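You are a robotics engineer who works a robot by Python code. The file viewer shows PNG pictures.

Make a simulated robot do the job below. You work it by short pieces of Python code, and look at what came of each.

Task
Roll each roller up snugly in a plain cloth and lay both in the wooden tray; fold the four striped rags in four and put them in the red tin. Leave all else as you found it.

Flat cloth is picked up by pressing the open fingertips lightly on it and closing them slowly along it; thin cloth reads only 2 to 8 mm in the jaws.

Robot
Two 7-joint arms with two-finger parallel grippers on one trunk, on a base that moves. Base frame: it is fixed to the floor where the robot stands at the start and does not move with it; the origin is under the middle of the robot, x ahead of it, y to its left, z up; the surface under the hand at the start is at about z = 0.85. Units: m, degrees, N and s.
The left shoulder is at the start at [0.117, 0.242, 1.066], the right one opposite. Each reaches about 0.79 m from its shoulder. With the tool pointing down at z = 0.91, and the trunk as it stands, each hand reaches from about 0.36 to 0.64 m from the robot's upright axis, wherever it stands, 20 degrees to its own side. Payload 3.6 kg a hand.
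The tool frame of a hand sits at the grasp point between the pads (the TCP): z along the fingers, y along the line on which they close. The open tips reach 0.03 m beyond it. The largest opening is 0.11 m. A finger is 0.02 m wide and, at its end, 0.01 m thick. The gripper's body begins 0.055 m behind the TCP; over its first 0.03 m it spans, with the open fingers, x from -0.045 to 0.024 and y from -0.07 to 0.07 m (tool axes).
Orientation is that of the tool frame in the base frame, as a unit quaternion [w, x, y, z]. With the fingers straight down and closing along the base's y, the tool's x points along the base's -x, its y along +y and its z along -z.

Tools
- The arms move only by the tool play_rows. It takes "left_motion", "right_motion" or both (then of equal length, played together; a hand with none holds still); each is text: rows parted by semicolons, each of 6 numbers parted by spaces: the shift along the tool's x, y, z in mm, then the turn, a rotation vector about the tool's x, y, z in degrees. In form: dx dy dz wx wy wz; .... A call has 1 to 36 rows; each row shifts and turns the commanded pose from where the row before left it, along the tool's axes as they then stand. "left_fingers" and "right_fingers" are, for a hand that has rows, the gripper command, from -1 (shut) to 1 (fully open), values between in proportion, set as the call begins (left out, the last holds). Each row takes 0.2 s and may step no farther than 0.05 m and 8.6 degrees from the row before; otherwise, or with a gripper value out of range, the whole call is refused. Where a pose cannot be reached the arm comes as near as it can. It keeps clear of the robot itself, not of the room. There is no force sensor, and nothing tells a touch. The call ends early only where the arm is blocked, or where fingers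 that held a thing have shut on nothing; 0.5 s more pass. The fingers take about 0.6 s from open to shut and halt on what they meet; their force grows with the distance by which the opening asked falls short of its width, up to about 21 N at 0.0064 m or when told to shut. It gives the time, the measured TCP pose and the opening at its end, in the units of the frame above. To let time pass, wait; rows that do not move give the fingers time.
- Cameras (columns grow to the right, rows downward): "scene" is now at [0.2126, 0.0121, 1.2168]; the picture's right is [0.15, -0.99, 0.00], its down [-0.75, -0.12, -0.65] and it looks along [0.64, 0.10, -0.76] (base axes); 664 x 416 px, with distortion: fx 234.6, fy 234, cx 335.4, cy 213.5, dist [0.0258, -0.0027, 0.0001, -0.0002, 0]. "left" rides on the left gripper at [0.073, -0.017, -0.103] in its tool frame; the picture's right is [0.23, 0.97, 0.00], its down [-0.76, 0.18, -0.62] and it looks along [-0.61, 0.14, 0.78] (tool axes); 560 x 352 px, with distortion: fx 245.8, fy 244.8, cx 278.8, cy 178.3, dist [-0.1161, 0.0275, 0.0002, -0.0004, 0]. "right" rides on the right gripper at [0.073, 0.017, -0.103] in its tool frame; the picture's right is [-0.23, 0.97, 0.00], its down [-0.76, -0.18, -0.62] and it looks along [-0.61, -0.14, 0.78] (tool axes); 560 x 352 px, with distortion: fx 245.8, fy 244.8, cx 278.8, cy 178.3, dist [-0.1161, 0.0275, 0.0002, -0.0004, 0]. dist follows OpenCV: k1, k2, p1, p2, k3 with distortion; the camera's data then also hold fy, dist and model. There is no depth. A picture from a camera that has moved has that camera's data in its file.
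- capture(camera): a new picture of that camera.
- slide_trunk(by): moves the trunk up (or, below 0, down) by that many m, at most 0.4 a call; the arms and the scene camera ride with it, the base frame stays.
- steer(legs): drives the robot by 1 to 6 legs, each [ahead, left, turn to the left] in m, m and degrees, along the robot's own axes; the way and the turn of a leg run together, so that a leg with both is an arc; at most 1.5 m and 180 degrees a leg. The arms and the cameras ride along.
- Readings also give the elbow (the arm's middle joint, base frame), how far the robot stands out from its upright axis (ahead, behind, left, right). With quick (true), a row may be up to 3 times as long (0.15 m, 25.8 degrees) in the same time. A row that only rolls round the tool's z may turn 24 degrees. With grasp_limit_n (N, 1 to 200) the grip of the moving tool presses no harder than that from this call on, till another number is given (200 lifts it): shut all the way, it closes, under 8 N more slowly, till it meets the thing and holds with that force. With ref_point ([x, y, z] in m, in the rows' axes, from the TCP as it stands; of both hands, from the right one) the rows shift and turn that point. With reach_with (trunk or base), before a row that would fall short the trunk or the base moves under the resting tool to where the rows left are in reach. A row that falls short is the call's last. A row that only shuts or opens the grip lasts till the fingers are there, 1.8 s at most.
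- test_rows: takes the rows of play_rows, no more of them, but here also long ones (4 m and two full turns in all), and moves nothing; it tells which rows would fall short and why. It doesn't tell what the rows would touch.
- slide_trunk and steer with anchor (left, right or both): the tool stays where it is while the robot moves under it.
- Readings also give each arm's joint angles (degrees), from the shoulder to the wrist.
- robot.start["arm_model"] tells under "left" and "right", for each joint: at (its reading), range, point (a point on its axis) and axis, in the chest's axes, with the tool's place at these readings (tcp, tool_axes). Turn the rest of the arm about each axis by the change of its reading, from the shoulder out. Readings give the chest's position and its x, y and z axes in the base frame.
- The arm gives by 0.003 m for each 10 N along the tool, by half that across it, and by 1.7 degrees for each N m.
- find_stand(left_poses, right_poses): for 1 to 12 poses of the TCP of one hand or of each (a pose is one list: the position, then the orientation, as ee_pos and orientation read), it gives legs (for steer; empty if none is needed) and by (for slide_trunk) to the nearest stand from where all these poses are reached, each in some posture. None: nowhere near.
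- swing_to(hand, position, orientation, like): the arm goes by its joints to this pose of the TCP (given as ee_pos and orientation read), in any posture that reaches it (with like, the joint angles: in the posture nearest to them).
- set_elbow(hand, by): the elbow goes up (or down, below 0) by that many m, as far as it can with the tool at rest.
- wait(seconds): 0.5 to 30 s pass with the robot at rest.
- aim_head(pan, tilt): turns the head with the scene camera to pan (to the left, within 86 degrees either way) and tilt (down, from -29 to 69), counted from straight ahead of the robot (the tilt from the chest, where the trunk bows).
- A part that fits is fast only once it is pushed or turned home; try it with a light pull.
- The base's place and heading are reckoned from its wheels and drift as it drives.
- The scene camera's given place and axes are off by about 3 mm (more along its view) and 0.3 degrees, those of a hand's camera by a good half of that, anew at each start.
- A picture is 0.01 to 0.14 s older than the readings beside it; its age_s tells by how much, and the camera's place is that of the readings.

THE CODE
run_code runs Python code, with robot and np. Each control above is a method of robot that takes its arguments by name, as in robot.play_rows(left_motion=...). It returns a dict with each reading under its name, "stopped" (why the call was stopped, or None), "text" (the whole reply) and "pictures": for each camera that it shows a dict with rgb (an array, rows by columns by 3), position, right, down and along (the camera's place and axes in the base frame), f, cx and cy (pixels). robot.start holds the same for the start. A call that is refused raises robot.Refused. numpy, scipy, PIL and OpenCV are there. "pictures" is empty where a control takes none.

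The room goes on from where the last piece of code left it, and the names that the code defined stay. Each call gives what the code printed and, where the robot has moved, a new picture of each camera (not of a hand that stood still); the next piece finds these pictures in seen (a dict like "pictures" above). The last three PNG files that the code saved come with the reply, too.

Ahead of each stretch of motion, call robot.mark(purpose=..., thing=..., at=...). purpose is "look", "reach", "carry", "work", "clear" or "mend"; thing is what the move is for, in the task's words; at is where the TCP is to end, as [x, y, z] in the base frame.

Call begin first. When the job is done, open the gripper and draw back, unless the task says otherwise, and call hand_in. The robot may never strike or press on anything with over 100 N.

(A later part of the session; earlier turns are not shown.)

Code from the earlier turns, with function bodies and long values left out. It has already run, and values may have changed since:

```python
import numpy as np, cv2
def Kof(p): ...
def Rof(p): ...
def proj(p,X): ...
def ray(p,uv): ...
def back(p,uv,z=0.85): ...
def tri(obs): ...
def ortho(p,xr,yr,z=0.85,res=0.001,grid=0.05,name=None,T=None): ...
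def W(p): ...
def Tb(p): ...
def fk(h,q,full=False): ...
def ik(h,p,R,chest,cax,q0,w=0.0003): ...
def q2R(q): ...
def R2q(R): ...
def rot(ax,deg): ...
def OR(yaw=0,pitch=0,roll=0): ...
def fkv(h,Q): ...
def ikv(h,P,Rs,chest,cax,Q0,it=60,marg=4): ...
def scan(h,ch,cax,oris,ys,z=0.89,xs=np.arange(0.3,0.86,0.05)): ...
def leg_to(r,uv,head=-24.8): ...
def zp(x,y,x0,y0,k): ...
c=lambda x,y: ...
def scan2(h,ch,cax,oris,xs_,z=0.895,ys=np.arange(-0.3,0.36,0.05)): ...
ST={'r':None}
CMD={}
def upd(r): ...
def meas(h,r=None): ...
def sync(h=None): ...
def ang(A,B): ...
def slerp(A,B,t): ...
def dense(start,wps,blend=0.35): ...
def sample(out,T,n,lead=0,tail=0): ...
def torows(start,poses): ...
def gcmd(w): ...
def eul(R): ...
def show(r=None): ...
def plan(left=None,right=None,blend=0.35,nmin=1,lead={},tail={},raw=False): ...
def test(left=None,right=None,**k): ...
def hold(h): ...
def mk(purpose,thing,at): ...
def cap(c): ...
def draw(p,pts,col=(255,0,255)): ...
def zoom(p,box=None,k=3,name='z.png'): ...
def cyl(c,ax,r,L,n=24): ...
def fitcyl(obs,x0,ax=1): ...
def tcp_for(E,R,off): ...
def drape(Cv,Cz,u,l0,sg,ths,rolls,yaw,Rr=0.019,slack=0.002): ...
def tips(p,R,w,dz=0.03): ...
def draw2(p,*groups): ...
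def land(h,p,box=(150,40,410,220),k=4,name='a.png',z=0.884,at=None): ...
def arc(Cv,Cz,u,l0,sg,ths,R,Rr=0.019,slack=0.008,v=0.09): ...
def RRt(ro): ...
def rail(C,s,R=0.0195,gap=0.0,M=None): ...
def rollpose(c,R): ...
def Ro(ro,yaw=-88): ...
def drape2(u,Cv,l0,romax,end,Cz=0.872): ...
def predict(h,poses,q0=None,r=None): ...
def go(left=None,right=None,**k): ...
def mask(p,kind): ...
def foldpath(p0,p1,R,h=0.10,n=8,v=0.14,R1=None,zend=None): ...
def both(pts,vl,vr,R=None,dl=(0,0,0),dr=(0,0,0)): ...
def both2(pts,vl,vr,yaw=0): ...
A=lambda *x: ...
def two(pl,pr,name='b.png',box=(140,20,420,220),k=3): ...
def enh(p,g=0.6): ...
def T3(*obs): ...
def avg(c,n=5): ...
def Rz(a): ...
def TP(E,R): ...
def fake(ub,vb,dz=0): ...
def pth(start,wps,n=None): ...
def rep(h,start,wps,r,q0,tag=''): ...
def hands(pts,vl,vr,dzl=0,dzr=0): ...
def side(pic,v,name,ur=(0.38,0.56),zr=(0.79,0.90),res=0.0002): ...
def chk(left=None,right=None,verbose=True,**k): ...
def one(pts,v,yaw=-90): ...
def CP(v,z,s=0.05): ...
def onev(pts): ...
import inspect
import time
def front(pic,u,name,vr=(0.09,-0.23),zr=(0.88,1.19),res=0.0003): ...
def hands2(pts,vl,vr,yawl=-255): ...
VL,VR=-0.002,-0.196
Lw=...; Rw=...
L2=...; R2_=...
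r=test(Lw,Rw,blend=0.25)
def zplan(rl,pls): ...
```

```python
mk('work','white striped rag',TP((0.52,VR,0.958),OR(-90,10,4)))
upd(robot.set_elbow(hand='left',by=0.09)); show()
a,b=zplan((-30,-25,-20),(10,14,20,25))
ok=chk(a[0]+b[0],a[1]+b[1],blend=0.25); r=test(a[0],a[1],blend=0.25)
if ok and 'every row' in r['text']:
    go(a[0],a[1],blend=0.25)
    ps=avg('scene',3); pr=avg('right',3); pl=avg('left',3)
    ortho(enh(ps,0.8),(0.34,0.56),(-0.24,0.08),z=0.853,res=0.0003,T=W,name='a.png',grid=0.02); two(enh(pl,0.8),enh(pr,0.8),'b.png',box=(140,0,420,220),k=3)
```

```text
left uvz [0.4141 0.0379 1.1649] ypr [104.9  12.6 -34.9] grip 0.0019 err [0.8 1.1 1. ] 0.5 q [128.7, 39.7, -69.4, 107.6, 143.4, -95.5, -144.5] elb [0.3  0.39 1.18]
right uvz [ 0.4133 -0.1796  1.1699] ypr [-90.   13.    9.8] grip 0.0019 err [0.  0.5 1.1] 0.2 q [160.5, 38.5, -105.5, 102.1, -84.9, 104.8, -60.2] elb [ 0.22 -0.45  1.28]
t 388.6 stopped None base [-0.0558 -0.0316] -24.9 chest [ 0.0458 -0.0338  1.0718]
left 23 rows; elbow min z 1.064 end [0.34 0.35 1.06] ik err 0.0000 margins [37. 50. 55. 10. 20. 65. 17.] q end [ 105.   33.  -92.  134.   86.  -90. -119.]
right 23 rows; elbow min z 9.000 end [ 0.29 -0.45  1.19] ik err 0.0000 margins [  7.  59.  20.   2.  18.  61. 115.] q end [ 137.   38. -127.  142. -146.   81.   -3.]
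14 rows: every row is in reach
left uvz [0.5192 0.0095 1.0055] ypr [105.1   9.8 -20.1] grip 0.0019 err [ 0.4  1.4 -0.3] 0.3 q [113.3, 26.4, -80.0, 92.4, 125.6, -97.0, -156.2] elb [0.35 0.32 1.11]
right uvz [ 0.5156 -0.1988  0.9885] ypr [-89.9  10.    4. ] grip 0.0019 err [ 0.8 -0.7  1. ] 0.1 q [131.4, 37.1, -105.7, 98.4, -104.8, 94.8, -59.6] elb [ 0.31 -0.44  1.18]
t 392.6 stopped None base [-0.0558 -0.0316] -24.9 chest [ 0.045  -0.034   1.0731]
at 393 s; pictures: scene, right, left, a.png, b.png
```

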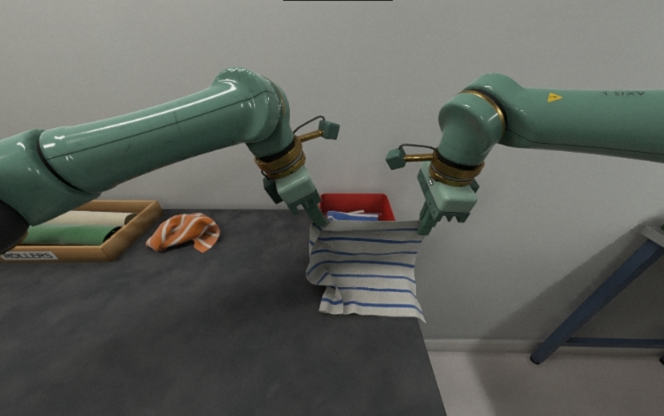

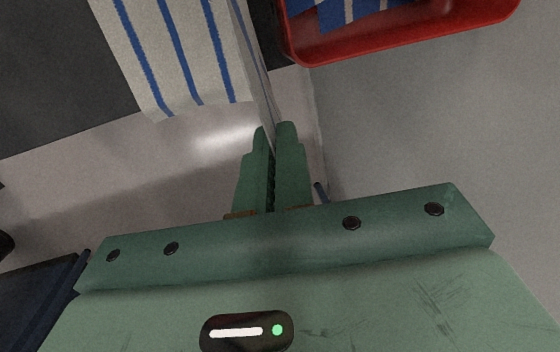

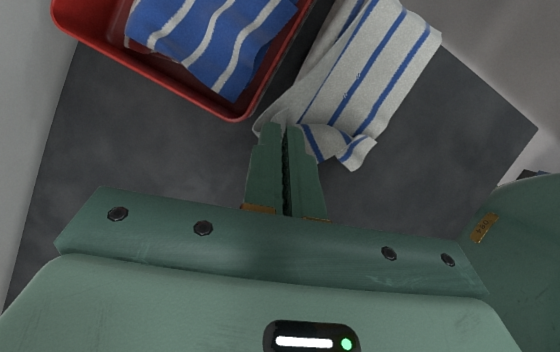

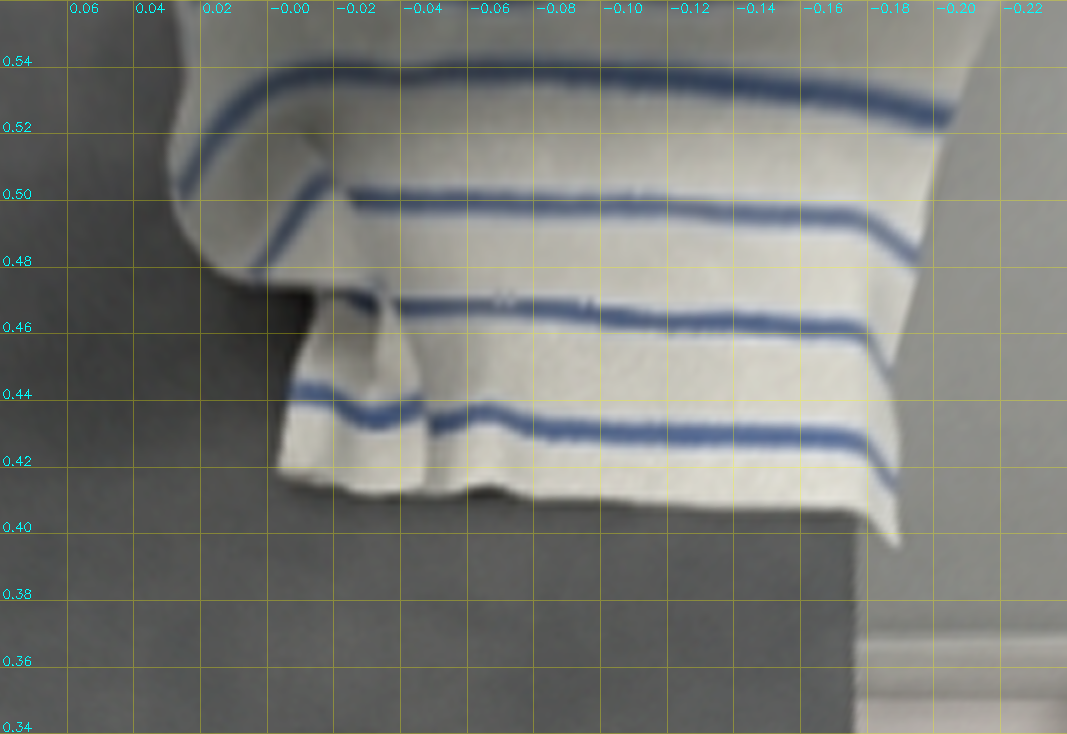

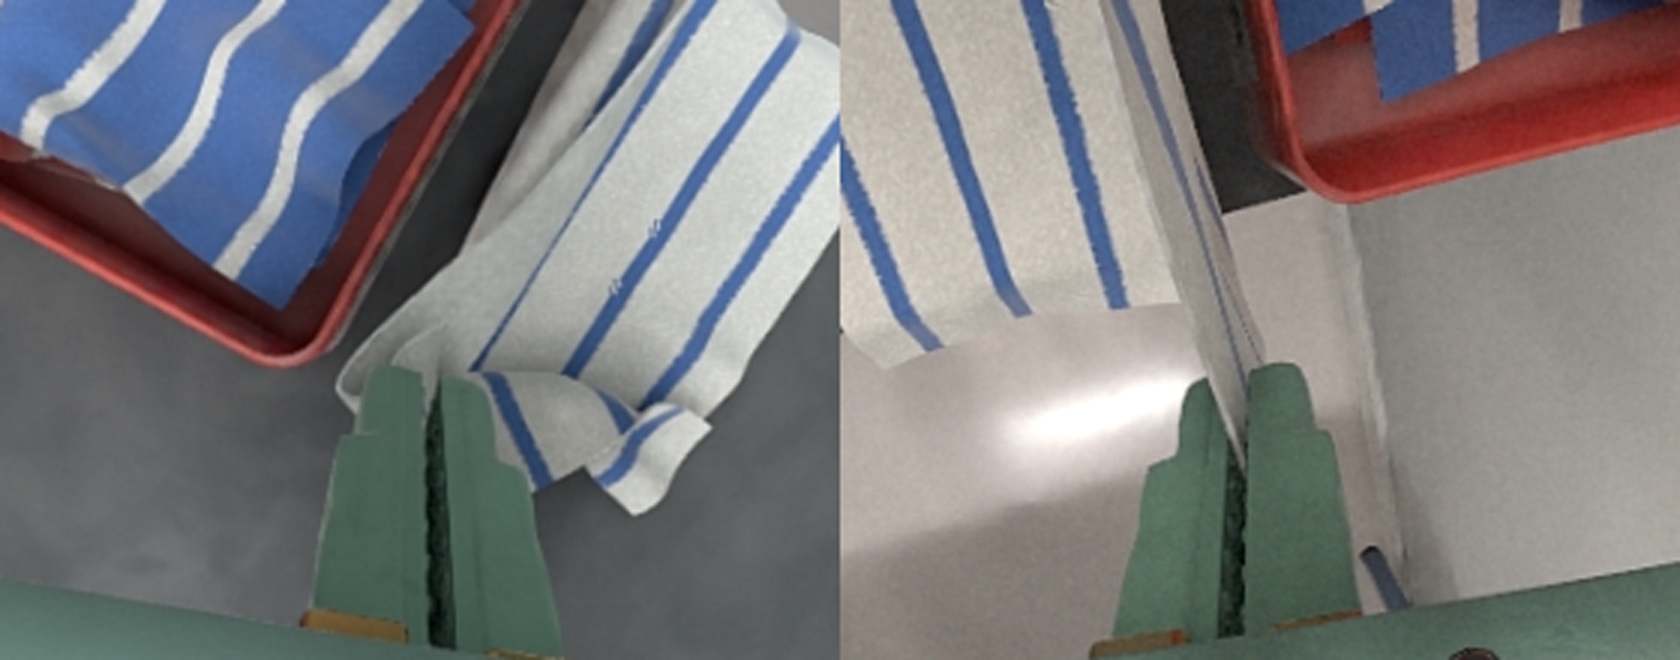

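```python
def hands3(pts,yawl=-255):
    L=[];Rr=[]
    for u,dv,z,pit,ro,s,dul,dzl,pl_,rl in pts:
        R=OR(yawl,pl_,rl); L.append((TP((u+dul,VL+dv,z+dzl),R),R,s))
        R=OR(-90,pit,ro); Rr.append((TP((u,VR+dv,z),R),R,s))
    return L,Rr
VL,VR=0.001,-0.196
Lw,Rw=hands3([(0.45,0.02,1.04,12,6,0.14,0.002,0.02,12,-28),(0.385,0.09,1.105,15,8,0.14,0,0.018,13,-35),(0.368,0.115,1.102,15,8,0.08,0,0.016,13,-35)])
L2,R2_=hands3([(0.378,0.075,1.081,15,8,0.08,0,0.013,13,-35),(0.393,0.03,1.068,14,7,0.08,0,0.014,13,-35),(0.42,0.002,1.05,13,6,0.09,0.002,0.018,12,-32)])
chk(Lw+L2,Rw+R2_,blend=0.25); r=test(Lw+L2,Rw+R2_,blend=0.25)
if 'every row' in r['text']:
    mk('mend','white striped rag',R2_[-1][0])
    go(Lw+L2,Rw+R2_,blend=0.25)
    ps=avg('scene',3); pr=avg('right',3); pl=avg('left',3)
    zoom(enh(ps,0.8),(250,150,510,380),4,'a.png'); two(enh(pl,0.8),enh(pr,0.8),'b.png',box=(140,0,420,220),k=3)
```

```text
left 19 rows; elbow min z 1.121 end [0.31 0.38 1.15] ik err 0.0000 margins [44. 52. 68. 20. 13. 66. 18.] q end [ 121.   39.  -73.  115.  132.  -90. -143.]
right 19 rows; elbow min z 9.000 end [ 0.25 -0.48  1.22] ik err 0.0000 margins [ 21.  52.  43.  26.  60.  59. 115.] q end [ 144.   45.  -98.  116. -100.  104.  -52.]
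19 rows: every row is in reach
left uvz [0.4162 0.0201 1.0939] ypr [105.2  12.1 -31.8] grip 0.0019 err [0.5 1.6 1. ] 0.3 q [121.2, 38.5, -72.3, 114.7, 132.5, -90.7, -142.7] elb [0.31 0.38 1.15]
right uvz [ 0.4139 -0.1974  1.0801] ypr [-89.9  12.9   5.7] grip 0.0019 err [ 0.6 -0.4  1. ] 0.4 q [144.9, 45.1, -98.3, 115.6, -99.6, 104.4, -52.2] elb [ 0.25 -0.48  1.22]
t 397.4 stopped None base [-0.0558 -0.0315] -24.9 chest [ 0.0447 -0.0338  1.0733]
at 398 s; pictures: scene, right, left, a.png, b.png
```

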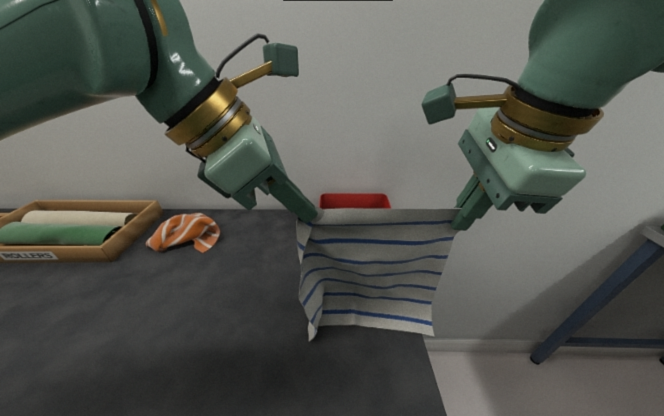

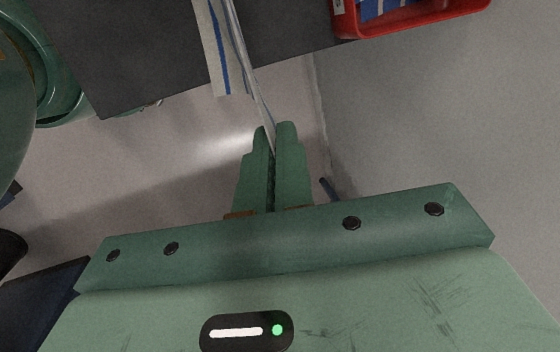

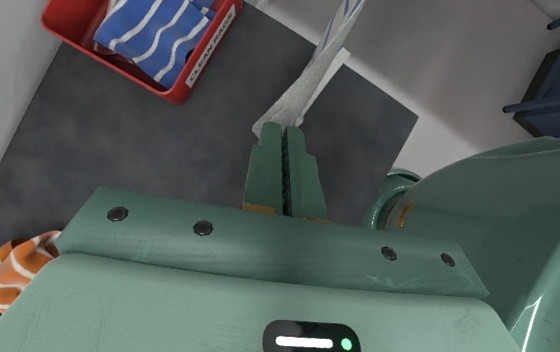

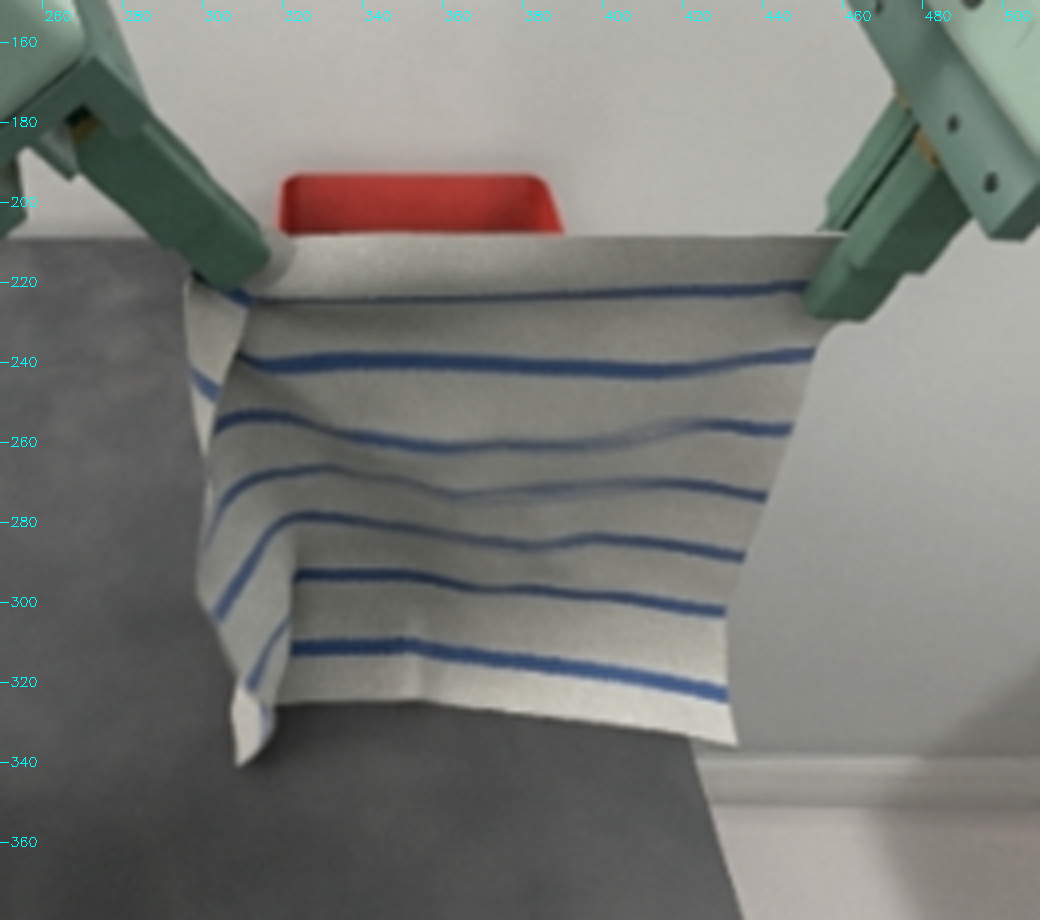

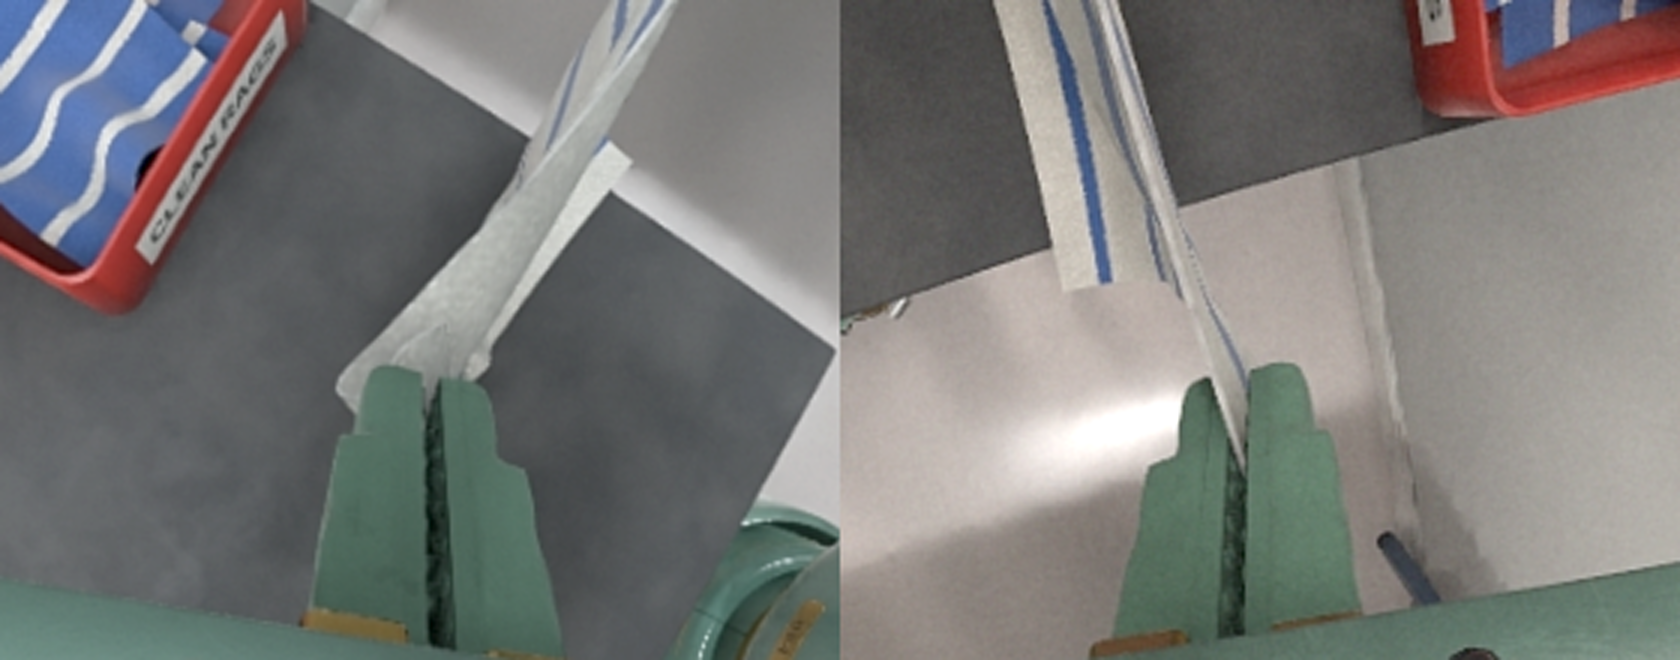

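```python
Lw,Rw=hands3([(0.465,0,1.10,14,8,0.13,0,0.02,13,-33),(0.533,0,1.108,16,8,0.12,0,0.02,14,-33),(0.522,0,1.084,14,7,0.09,0,0.02,13,-32),(0.485,0,1.05,10,6,0.11,-0.002,0.02,10,-30),(0.43,0,1.0,4,5,0.11,-0.004,0.02,5,-26),(0.370,0,0.956,0,4,0.09,-0.004,0.02,0,-22)])
L2,R2_=hands3([(0.41,0,0.938,-5,3,0.1,0.008,0.017,-4,-20),(0.445,0,0.905,-12,2,0.1,0.014,0.012,-10,-20),(0.47,0,0.871,-18,0,0.07,0.02,0.0,-14,-20)])
ok=chk(Lw+L2,Rw+R2_,blend=0.25); r=test(Lw+L2,Rw+R2_,blend=0.25)
if ok and 'every row' in r['text']:
    mk('mend','white striped rag',Rw[-1][0])
    go(Lw,Rw,blend=0.25)
    ps=avg('scene',3); pr=avg('right',3); pl=avg('left',3)
    zoom(enh(ps,0.8),(250,170,510,400),4,'a.png'); two(enh(pl,0.8),enh(pr,0.8),'b.png',box=(140,0,420,220),k=3)
```

```text
left 26 rows; elbow min z 1.052 end [0.36 0.3  1.05] ik err 0.0000 margins [46. 45. 63. 24. 23. 61.  4.] q end [ 102.   22.  -84.   80.  141. -103. -168.]
right 26 rows; elbow min z 9.000 end [ 0.34 -0.4   1.14] ik err 0.0000 margins [23. 52. 34. 21. 64. 57. 98.] q end [ 122.   29. -113.   85.  -94.  107.  -74.]
26 rows: every row is in reach
left uvz [0.3662 0.0145 1.005 ] ypr [105.    0.1 -22.2] grip 0.0019 err [0.2 2.3 1.2] 0.2 q [116.7, 35.9, -79.6, 121.5, 135.1, -92.3, -139.6] elb [0.33 0.37 1.13]
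right uvz [ 0.3701 -0.1979  0.987 ] ypr [-90.  -0.   4.] grip 0.0019 err [0.1 0.2 1.1] 0.1 q [135.2, 46.6, -101.7, 124.6, -97.5, 100.4, -45.7] elb [ 0.27 -0.48  1.18]
t 402.1 stopped None base [-0.0558 -0.0316] -24.9 chest [ 0.0449 -0.034   1.0735]
at 402 s; pictures: scene, right, left, a.png, b.png
```

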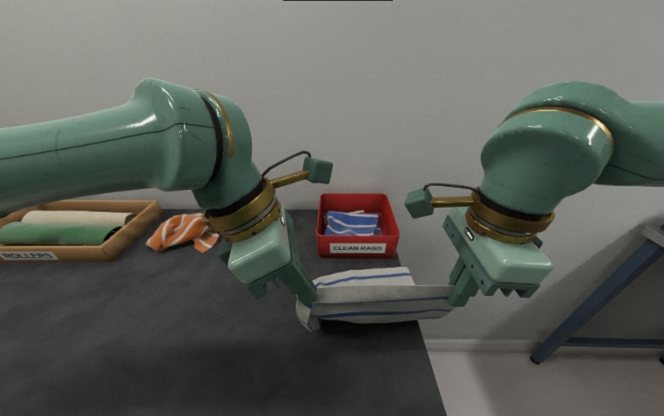

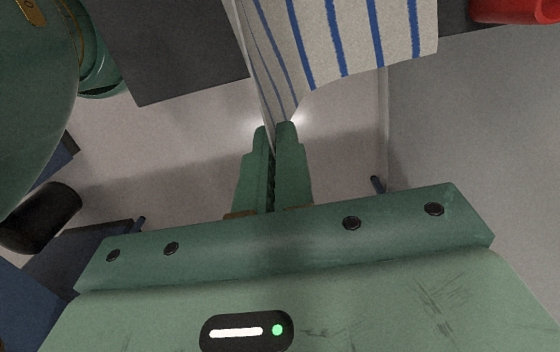

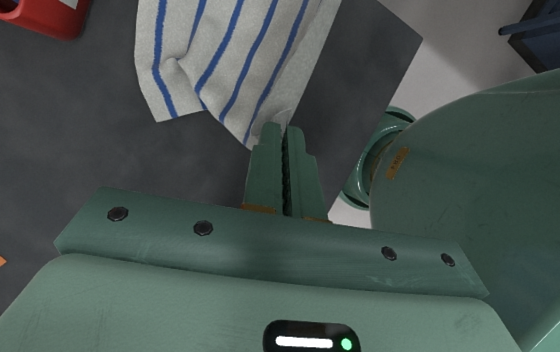

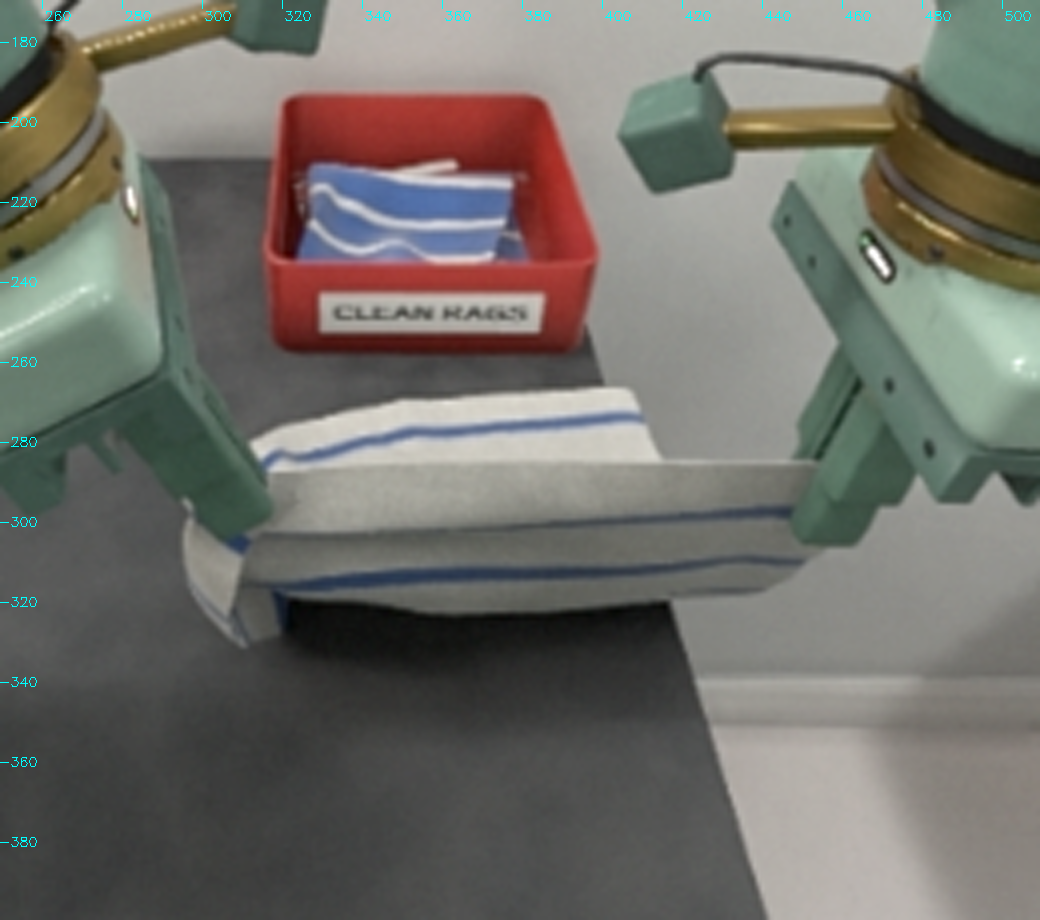

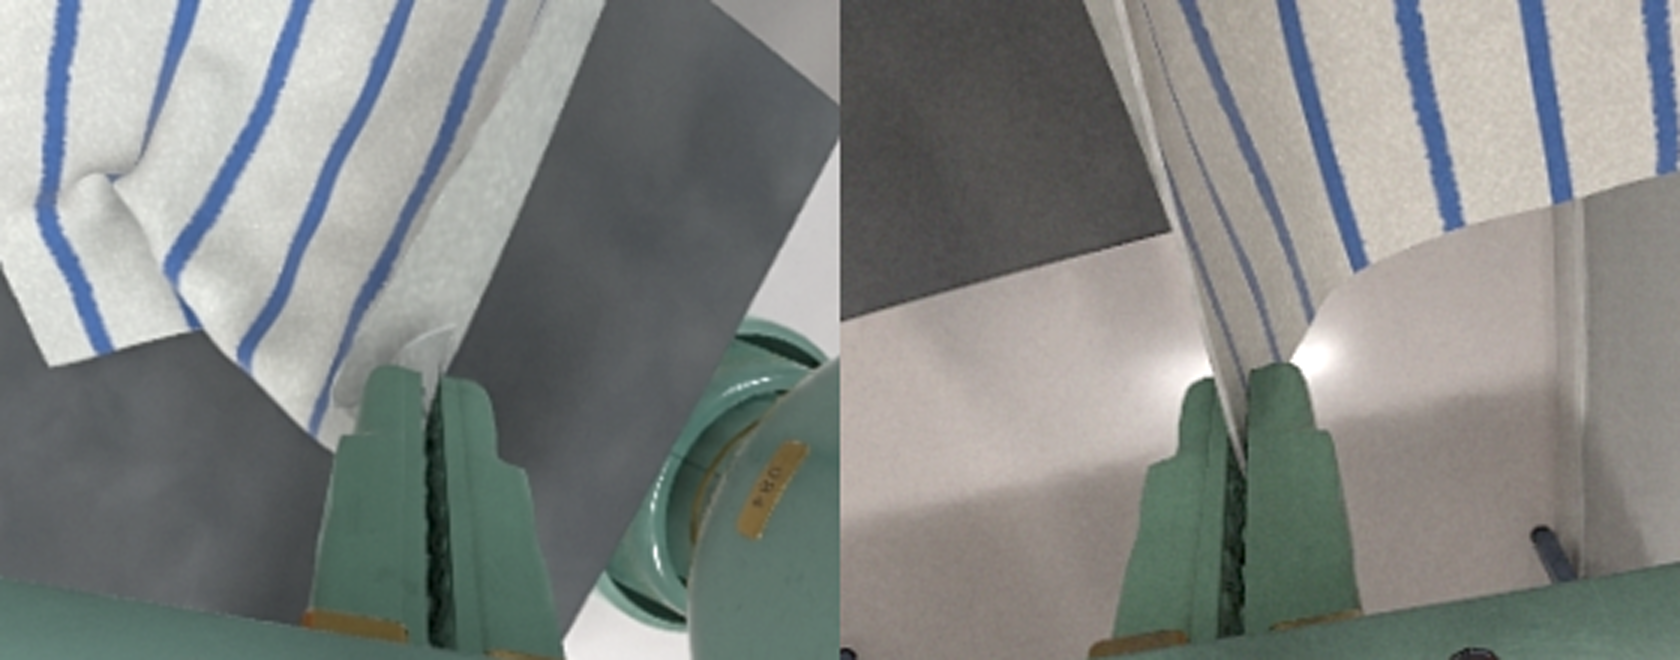

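```python
ortho(enh(pl,0.8),(0.32,0.56),(-0.20,0.10),z=0.854,res=0.0003,T=W,name='a.png',grid=0.02)
ortho(enh(pr,0.8),(0.32,0.56),(-0.26,0.0),z=0.854,res=0.0003,T=W,name='b.png',grid=0.02)
ortho(enh(ps,0.8),(0.32,0.56),(-0.24,0.08),z=0.854,res=0.0003,T=W,name='c.png',grid=0.02)
```

```text
at 402 s; pictures: a.png, b.png, c.png
```

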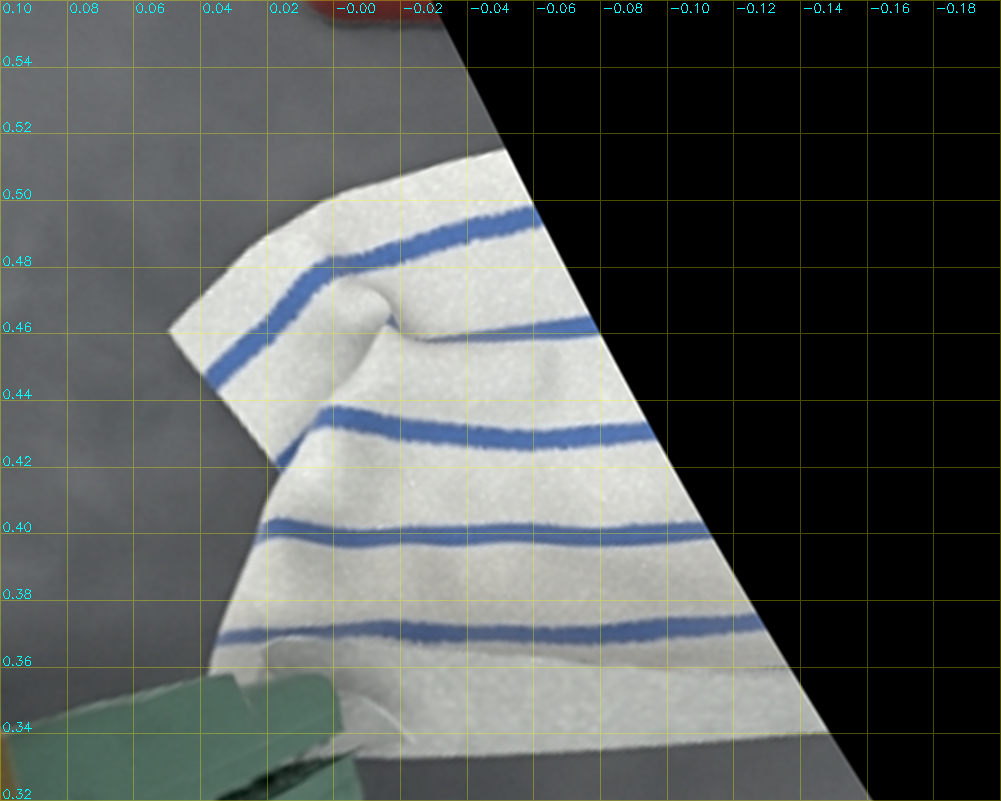

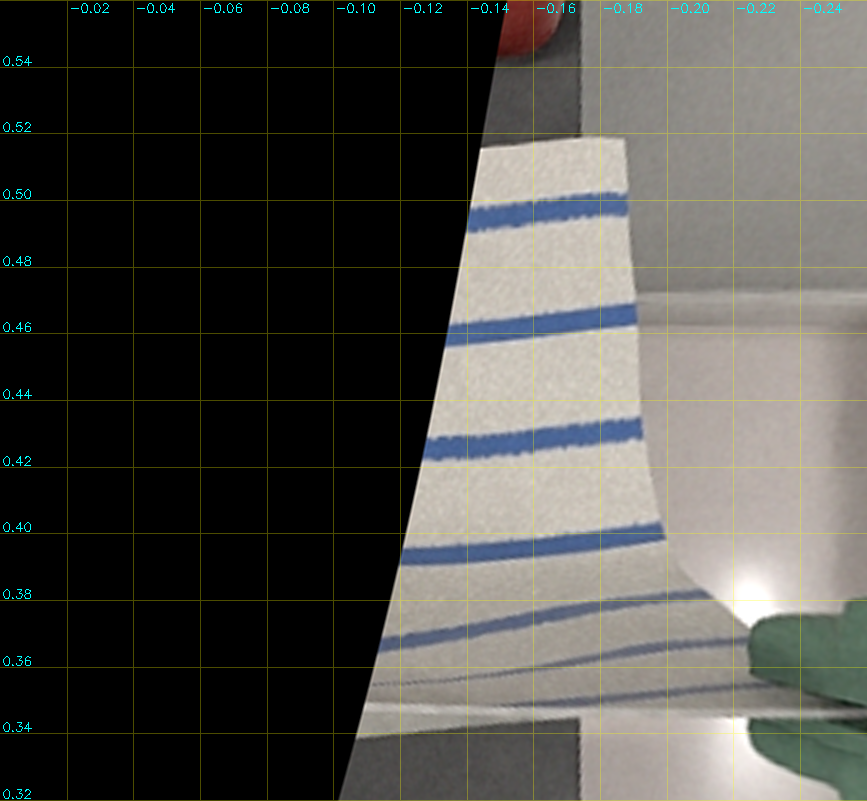

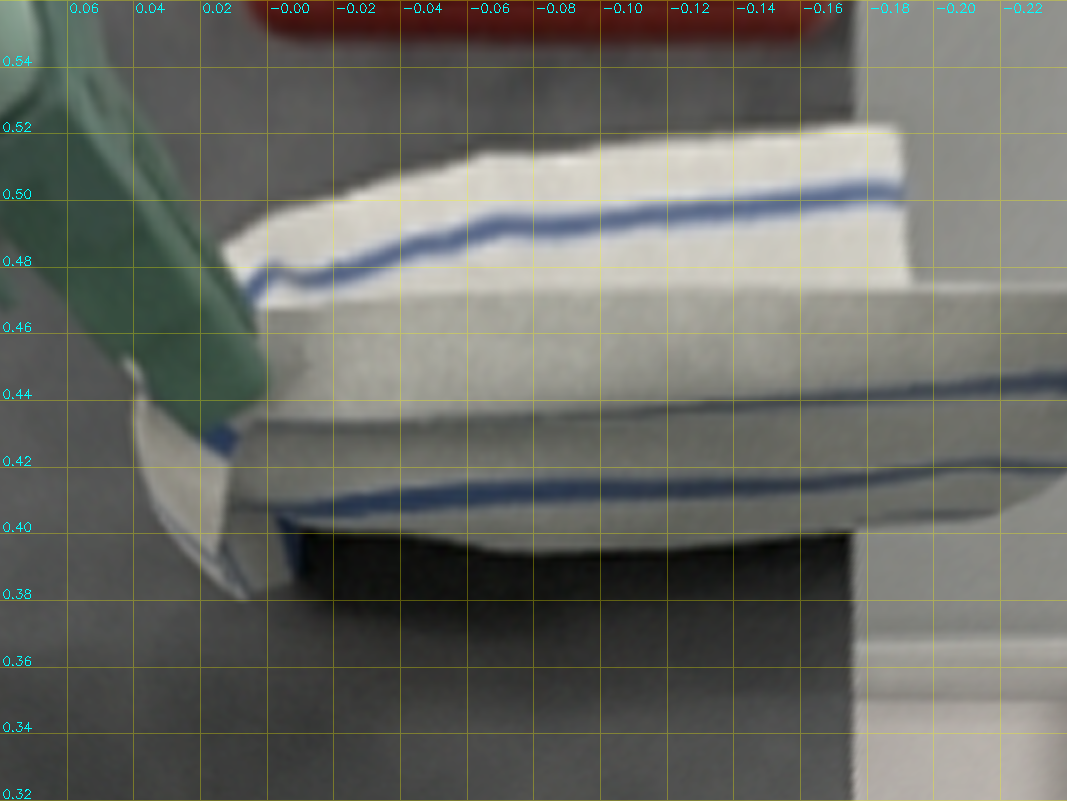

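```python
VL,VR=0.001,-0.196
for yawl,rl,pl_ in [(-255,-80,0),(-270,-80,0),(-270,-80,10),(-255,-70,10),(-270,-70,10),(-270,-90,10)]:
    Lw,Rw=hands3([(0.43,0,1.03,6,5,0.13,0,0.02,pl_,(rl-22)/2),(0.52,0,1.108,16,8,0.12,0,0.02,pl_,rl)],yawl)
    L2,R2_=hands3([(0.485,0,1.05,10,6,0.11,-0.002,0.02,pl_,rl),(0.43,0,1.0,4,5,0.11,-0.004,0.02,pl_,rl),(0.370,0,0.956,0,4,0.09,-0.004,0.02,pl_,rl)],yawl)
    L3,R3_=hands3([(0.41,0,0.938,-5,3,0.1,0.008,0.017,0,rl+10),(0.445,0,0.905,-12,2,0.1,0.014,0.012,-5,-55),(0.47,0,0.871,-18,0,0.07,0.02,0.003,-10,-40)],yawl)
    print(yawl,rl,pl_,np.round(Lw[-1][1][:,2],2),np.round(Lw[-1][1][:,1],2)); chk(Lw,None,blend=0.25); chk(Lw+L2,None,blend=0.25); chk(Lw+L2+L3,None,blend=0.25)
```

```text
-255 -80 0 [ 0.   -0.98 -0.17] [-0.97 -0.04  0.25]
left 9 rows; elbow min z 0.959 end [0.34 0.31 0.96] ik err 0.0000 margins [57. 44. 72. 25. 25. 71.  1.] q end [  79.   21.  -22.   90.  134.  -93. -171.]
left 19 rows; elbow min z 0.810 end [0.19 0.33 0.81] ik err 0.0000 margins [57. 45. 72. 14. 25. 72.  1.] q end [  36.   24.  -12.  130.  122.  -89. -171.]
left 27 rows; elbow min z 0.815 end [0.32 0.31 0.92] ik err 0.0000 margins [57. 45. 72. 15. 25. 48.  1.] q end [  72.   22.  -42.   89.  127. -116. -166.]
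-270 -80 0 [ 0.   -0.98 -0.17] [-1. -0.  0.]
left 9 rows; elbow min z 0.935 end [0.35 0.23 0.93] ik err 0.0000 margins [57. 27. 72. 24. 29. 45.  1.] q end [  75.    4.   -2.   90.  129. -119. -171.]
left 19 rows; elbow min z 0.783 end [0.19 0.23 0.78] ik err 0.0000 margins [57. 26. 72. 14. 30. 45.  1.] q end [  34.    3.    0.  130.  128. -119. -171.]
left 28 rows; elbow min z 0.786 end [0.31 0.26 0.89] ik err 0.0000 margins [57. 27. 72. 15. 30. 26.  1.] q end [  64.   11.  -26.   89.  128. -138. -169.]
-270 -80 10 [ 0.17 -0.97 -0.17] [-0.98 -0.17 -0.03]
left 9 rows; elbow min z 0.918 end [0.34 0.25 0.92] ik err 0.0000 margins [57. 31. 72. 22. 33. 58.  1.] q end [  71.    8.   -6.  100.  117. -106. -171.]
left 19 rows; elbow min z 0.773 end [0.17 0.21 0.77] ik err 0.0000 margins [57. 24. 72.  6. 33. 49.  1.] q end [  29.    1.    1.  138.  116. -115. -171.]
left 28 rows; elbow min z 0.778 end [0.31 0.26 0.89] ik err 0.0000 margins [57. 25. 72.  9. 33. 27.  1.] q end [  64.   11.  -26.   89.  128. -137. -169.]
-255 -70 10 [ 0.17 -0.93 -0.34] [-0.95 -0.25  0.19]
left 9 rows; elbow min z 1.032 end [0.32 0.38 1.03] ik err 0.0000 margins [56. 60. 71. 23. 32. 75.  1.] q end [  93.   37.  -46.   98.  130.  -72. -171.]
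left 19 rows; elbow min z 0.952 end [0.22 0.45 0.95] ik err 0.0000 margins [56. 62. 71.  5. 32. 75.  1.] q end [  62.   56.  -46.  139.  102.  -48. -166.]
left 28 rows; elbow min z 0.901 end [0.32 0.32 0.93] ik err 0.0000 margins [56. 47. 71.  7. 32. 54.  1.] q end [  75.   24.  -47.   89.  128. -110. -169.]
-270 -70 10 [ 0.17 -0.93 -0.34] [-0.98 -0.16 -0.06]
left 9 rows; elbow min z 0.966 end [0.34 0.3  0.97] ik err 0.0000 margins [56. 42. 72. 23. 32. 64.  1.] q end [  80.   19.  -20.   98.  121. -100. -171.]
left 19 rows; elbow min z 0.825 end [0.21 0.34 0.83] ik err 0.0000 margins [56. 44. 72.  5. 32. 66.  1.] q end [  41.   27.  -15.  139.  108.  -91. -170.]
left 28 rows; elbow min z 0.833 end [0.31 0.26 0.89] ik err 0.0000 margins [56. 35. 72.  7. 33. 28.  1.] q end [  65.   12.  -27.   89.  127. -136. -170.]
-270 -90 10 [ 0.17 -0.98 -0.  ] [-0.98 -0.17  0.  ]
left 9 rows; elbow min z 0.889 end [0.32 0.17 0.89] ik err 0.0000 margins [57. 16. 72. 21. 33. 48.  1.] q end [  66.   -7.    8.  102.  115. -116. -171.]
left 20 rows; elbow min z 0.779 end [0.14 0.12 0.78] ik err 0.0000 margins [57.  5. 72.  8. 33. 31.  1.] q end [  25.  -18.   12.  136.  126. -133. -171.]
left 29 rows; elbow min z 0.780 end [0.31 0.23 0.88] ik err 0.0000 margins [57.  6. 72. 10. 33. 16.  1.] q end [  62.    7.  -20.   89.  130. -148. -163.]
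at 402 s; pictures: none, as the robot has not moved
```

```python
def hands4(pts):
    L=[];Rr=[]
    for u,dv,z,pit,ro,s,dul,dzl,yl,pl_,rl in pts:
        R=OR(yl,pl_,rl); L.append((TP((u+dul,VL+dv,z+dzl),R),R,s))
        R=OR(-90,pit,ro); Rr.append((TP((u,VR+dv,z),R),R,s))
    return L,Rr
for yawl,rl,pl_ in [(-190,-75,0),(-200,-70,0),(-215,-75,0),(-190,-65,0),(-215,-65,0)]:
    Lw,Rw=hands4([(0.43,0,1.03,6,5,0.13,0,0.02,(yawl-255)/2,pl_,(rl-22)/2),(0.51,0,1.115,16,8,0.12,0,0.02,yawl,pl_,rl)])
    L2,R2_=hands4([(0.485,0,1.05,10,6,0.11,-0.002,0.02,yawl,pl_,rl),(0.43,0,1.0,4,5,0.11,-0.004,0.02,yawl,pl_,rl),(0.370,0,0.956,0,4,0.09,-0.004,0.02,yawl,pl_,rl+5)])
    L3,R3_=hands4([(0.41,0,0.938,-5,3,0.1,0.008,0.017,yawl,0,rl+15),(0.445,0,0.905,-12,2,0.1,0.014,0.012,-190,-5,-45),(0.47,0,0.871,-18,0,0.07,0.02,0.003,-190,-10,-35)])
    print(yawl,rl,pl_); chk(Lw,None,blend=0.25); chk(Lw+L2,None,blend=0.25); chk(Lw+L2+L3,None,blend=0.25)
    qs,el,er=predict('left',[Lw[-1][:2]]*8,[125,50,-85,90,140,-50,-130],ST['r']); print('  up',np.round(qs[-1]),np.round(el[-1],2))
    rep('left',Lw[-1][:2],L2+L3,ST['r'],qs[-1],'  ')
```

```text
-190 -75 0
left 11 rows; elbow min z 1.078 end [0.31 0.39 1.08] ik err 0.0000 margins [55. 61. 69. 25.  6. 74. 33.] q end [ 105.   41.  -66.   91.  158.  -65. -129.]
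left 21 rows; elbow min z 1.022 end [0.24 0.47 1.03] ik err 0.0000 margins [55. 61. 69. 13.  8. 75. 33.] q end [  89.   61.  -75.  131.  132.  -38. -131.]
left 29 rows; elbow min z 1.022 end [0.34 0.35 1.06] ik err 0.0000 margins [55. 55. 56. 14.  7. 75. 33.] q end [ 104.   32.  -91.   88.  141.  -79. -121.]
  up [ 110.   43.  -74.   91.  163.  -62. -134.] [0.31 0.4  1.1 ]
   left err 0.0000 marg [60. 55. 48. 15.  3. 90. 29.] elb min z 1.04 elb end [0.34 0.35 1.08] q [ 109.   32.  -99.   88.  145.  -74. -126.]
-200 -70 0
left 9 rows; elbow min z 1.089 end [0.32 0.39 1.09] ik err 0.0000 margins [55. 61. 69. 26.  9. 75. 32.] q end [ 107.   40.  -66.   89.  155.  -70. -134.]
left 20 rows; elbow min z 1.032 end [0.24 0.46 1.03] ik err 0.0000 margins [55. 61. 69. 13. 10. 74. 32.] q end [  92.   59.  -75.  131.  128.  -43. -131.]
left 28 rows; elbow min z 1.032 end [0.34 0.35 1.06] ik err 0.0000 margins [55. 55. 57. 14. 10. 75. 32.] q end [ 104.   32.  -90.   88.  141.  -79. -121.]
  up [ 115.   42.  -78.   89.  163.  -65. -141.] [0.31 0.39 1.12]
   left err 0.0000 marg [57. 54. 44. 16.  3. 93. 25.] elb min z 1.07 elb end [0.34 0.34 1.09] q [ 112.   31. -103.   88.  148.  -71. -129.]
-215 -75 0
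left 9 rows; elbow min z 1.063 end [0.32 0.39 1.06] ik err 0.0000 margins [56. 61. 70. 25. 10. 75. 22.] q end [ 101.   40.  -60.   91.  154.  -68. -150.]
left 19 rows; elbow min z 1.004 end [0.24 0.46 1.01] ik err 0.0000 margins [56. 61. 70. 13. 12. 75. 15.] q end [  82.   59.  -67.  131.  129.  -42. -151.]
left 28 rows; elbow min z 1.004 end [0.34 0.35 1.05] ik err 0.0000 margins [56. 55. 58. 15. 12. 75. 15.] q end [ 103.   32.  -89.   88.  140.  -80. -120.]
  up [ 109.   43.  -72.   91.  162.  -63. -158.] [0.31 0.4  1.09]
   left err 0.0000 marg [58. 54. 45. 16.  4. 93.  6.] elb min z 1.04 elb end [0.34 0.34 1.09] q [ 112.   31. -102.   88.  147.  -71. -128.]
-190 -65 0
left 10 rows; elbow min z 1.111 end [0.32 0.38 1.11] ik err 0.0000 margins [54. 60. 69. 25.  7. 74. 33.] q end [ 113.   39.  -72.   87.  157.  -73. -122.]
left 20 rows; elbow min z 1.056 end [0.25 0.46 1.06] ik err 0.0000 margins [54. 60. 66. 13.  9. 74. 33.] q end [ 101.   58.  -81.  131.  127.  -46. -116.]
left 29 rows; elbow min z 1.056 end [0.34 0.35 1.06] ik err 0.0000 margins [54. 55. 56. 15.  9. 74. 33.] q end [ 104.   32.  -91.   88.  141.  -79. -122.]
  up [ 119.   41.  -81.   87.  163.  -69. -128.] [0.31 0.39 1.13]
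   left err 0.0000 marg [52. 54. 46. 16.  3. 92. 40.] elb min z 1.09 elb end [0.34 0.35 1.09] q [ 111.   31. -101.   88.  147.  -72. -128.]
-215 -65 0
left 9 rows; elbow min z 1.097 end [0.32 0.38 1.1 ] ik err 0.0000 margins [55. 61. 70. 26. 11. 74. 29.] q end [ 109.   38.  -65.   87.  153.  -76. -143.]
left 19 rows; elbow min z 1.037 end [0.25 0.45 1.04] ik err 0.0000 margins [55. 61. 70. 13. 12. 74. 26.] q end [  94.   57.  -73.  131.  125.  -50. -137.]
left 28 rows; elbow min z 1.037 end [0.34 0.35 1.06] ik err 0.0000 margins [55. 55. 58. 16. 12. 74. 26.] q end [ 103.   32.  -89.   88.  140.  -80. -121.]
  up [ 116.   40.  -77.   87.  160.  -70. -150.] [0.31 0.39 1.12]
   left err 0.0000 marg [56. 54. 45. 16.  6. 92. 18.] elb min z 1.07 elb end [0.34 0.35 1.09] q [ 111.   31. -102.   88.  147.  -72. -128.]
at 402 s; pictures: none, as the robot has not moved
```

```python
yawl,rl=-215,-76
Lw,Rw=hands4([(0.43,0,1.03,6,5,0.13,0,0.02,-238,0,-48),(0.505,0,1.112,16,8,0.12,0,0.02,yawl,0,rl)])
ok=chk(Lw,Rw,blend=0.25); r=test(Lw,Rw,blend=0.25)
if ok and 'every row' in r['text']:
    mk('mend','white striped rag',Rw[-1][0])
    go(Lw,Rw,blend=0.25)
    time.sleep(2)
    ps=avg('scene',2); pr=avg('right',2); pl=avg('left',2)
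    zoom(enh(ps,0.8),(250,80,490,320),4,'a.png'); two(enh(pl,0.8),enh(pr,0.8),'b.png',box=(140,0,420,220),k=3)
```

```text
left 9 rows; elbow min z 1.058 end [0.32 0.39 1.06] ik err 0.0000 margins [56. 61. 70. 25. 11. 75. 21.] q end [ 100.   41.  -60.   93.  153.  -66. -151.]
right 9 rows; elbow min z 9.000 end [ 0.27 -0.44  1.24] ik err 0.0000 margins [ 24.  60.  46.  23.  64.  57. 104.] q end [ 146.   37. -101.   92. -100.  107.  -68.]
9 rows: every row is in reach
left uvz [0.506  0.0309 1.1391] ypr [145.2  -0.4 -75.8] grip 0.0019 err [ 1.   0.8 -0.2] 0.5 q [92.1, 36.1, -46.8, 92.2, 145.8, -74.7, -141.8] elb [0.33 0.38 1.03]
right uvz [ 0.497  -0.1995  1.1416] ypr [-90.1  15.8   7.8] grip 0.0019 err [0.3 0.5 1. ] 0.3 q [146.4, 36.7, -100.2, 91.4, -99.8, 107.3, -68.3] elb [ 0.27 -0.44  1.24]
t 405.1 stopped None base [-0.0558 -0.0316] -24.9 chest [ 0.0451 -0.0339  1.0731]
at 408 s; pictures: scene, right, left, a.png, b.png
```

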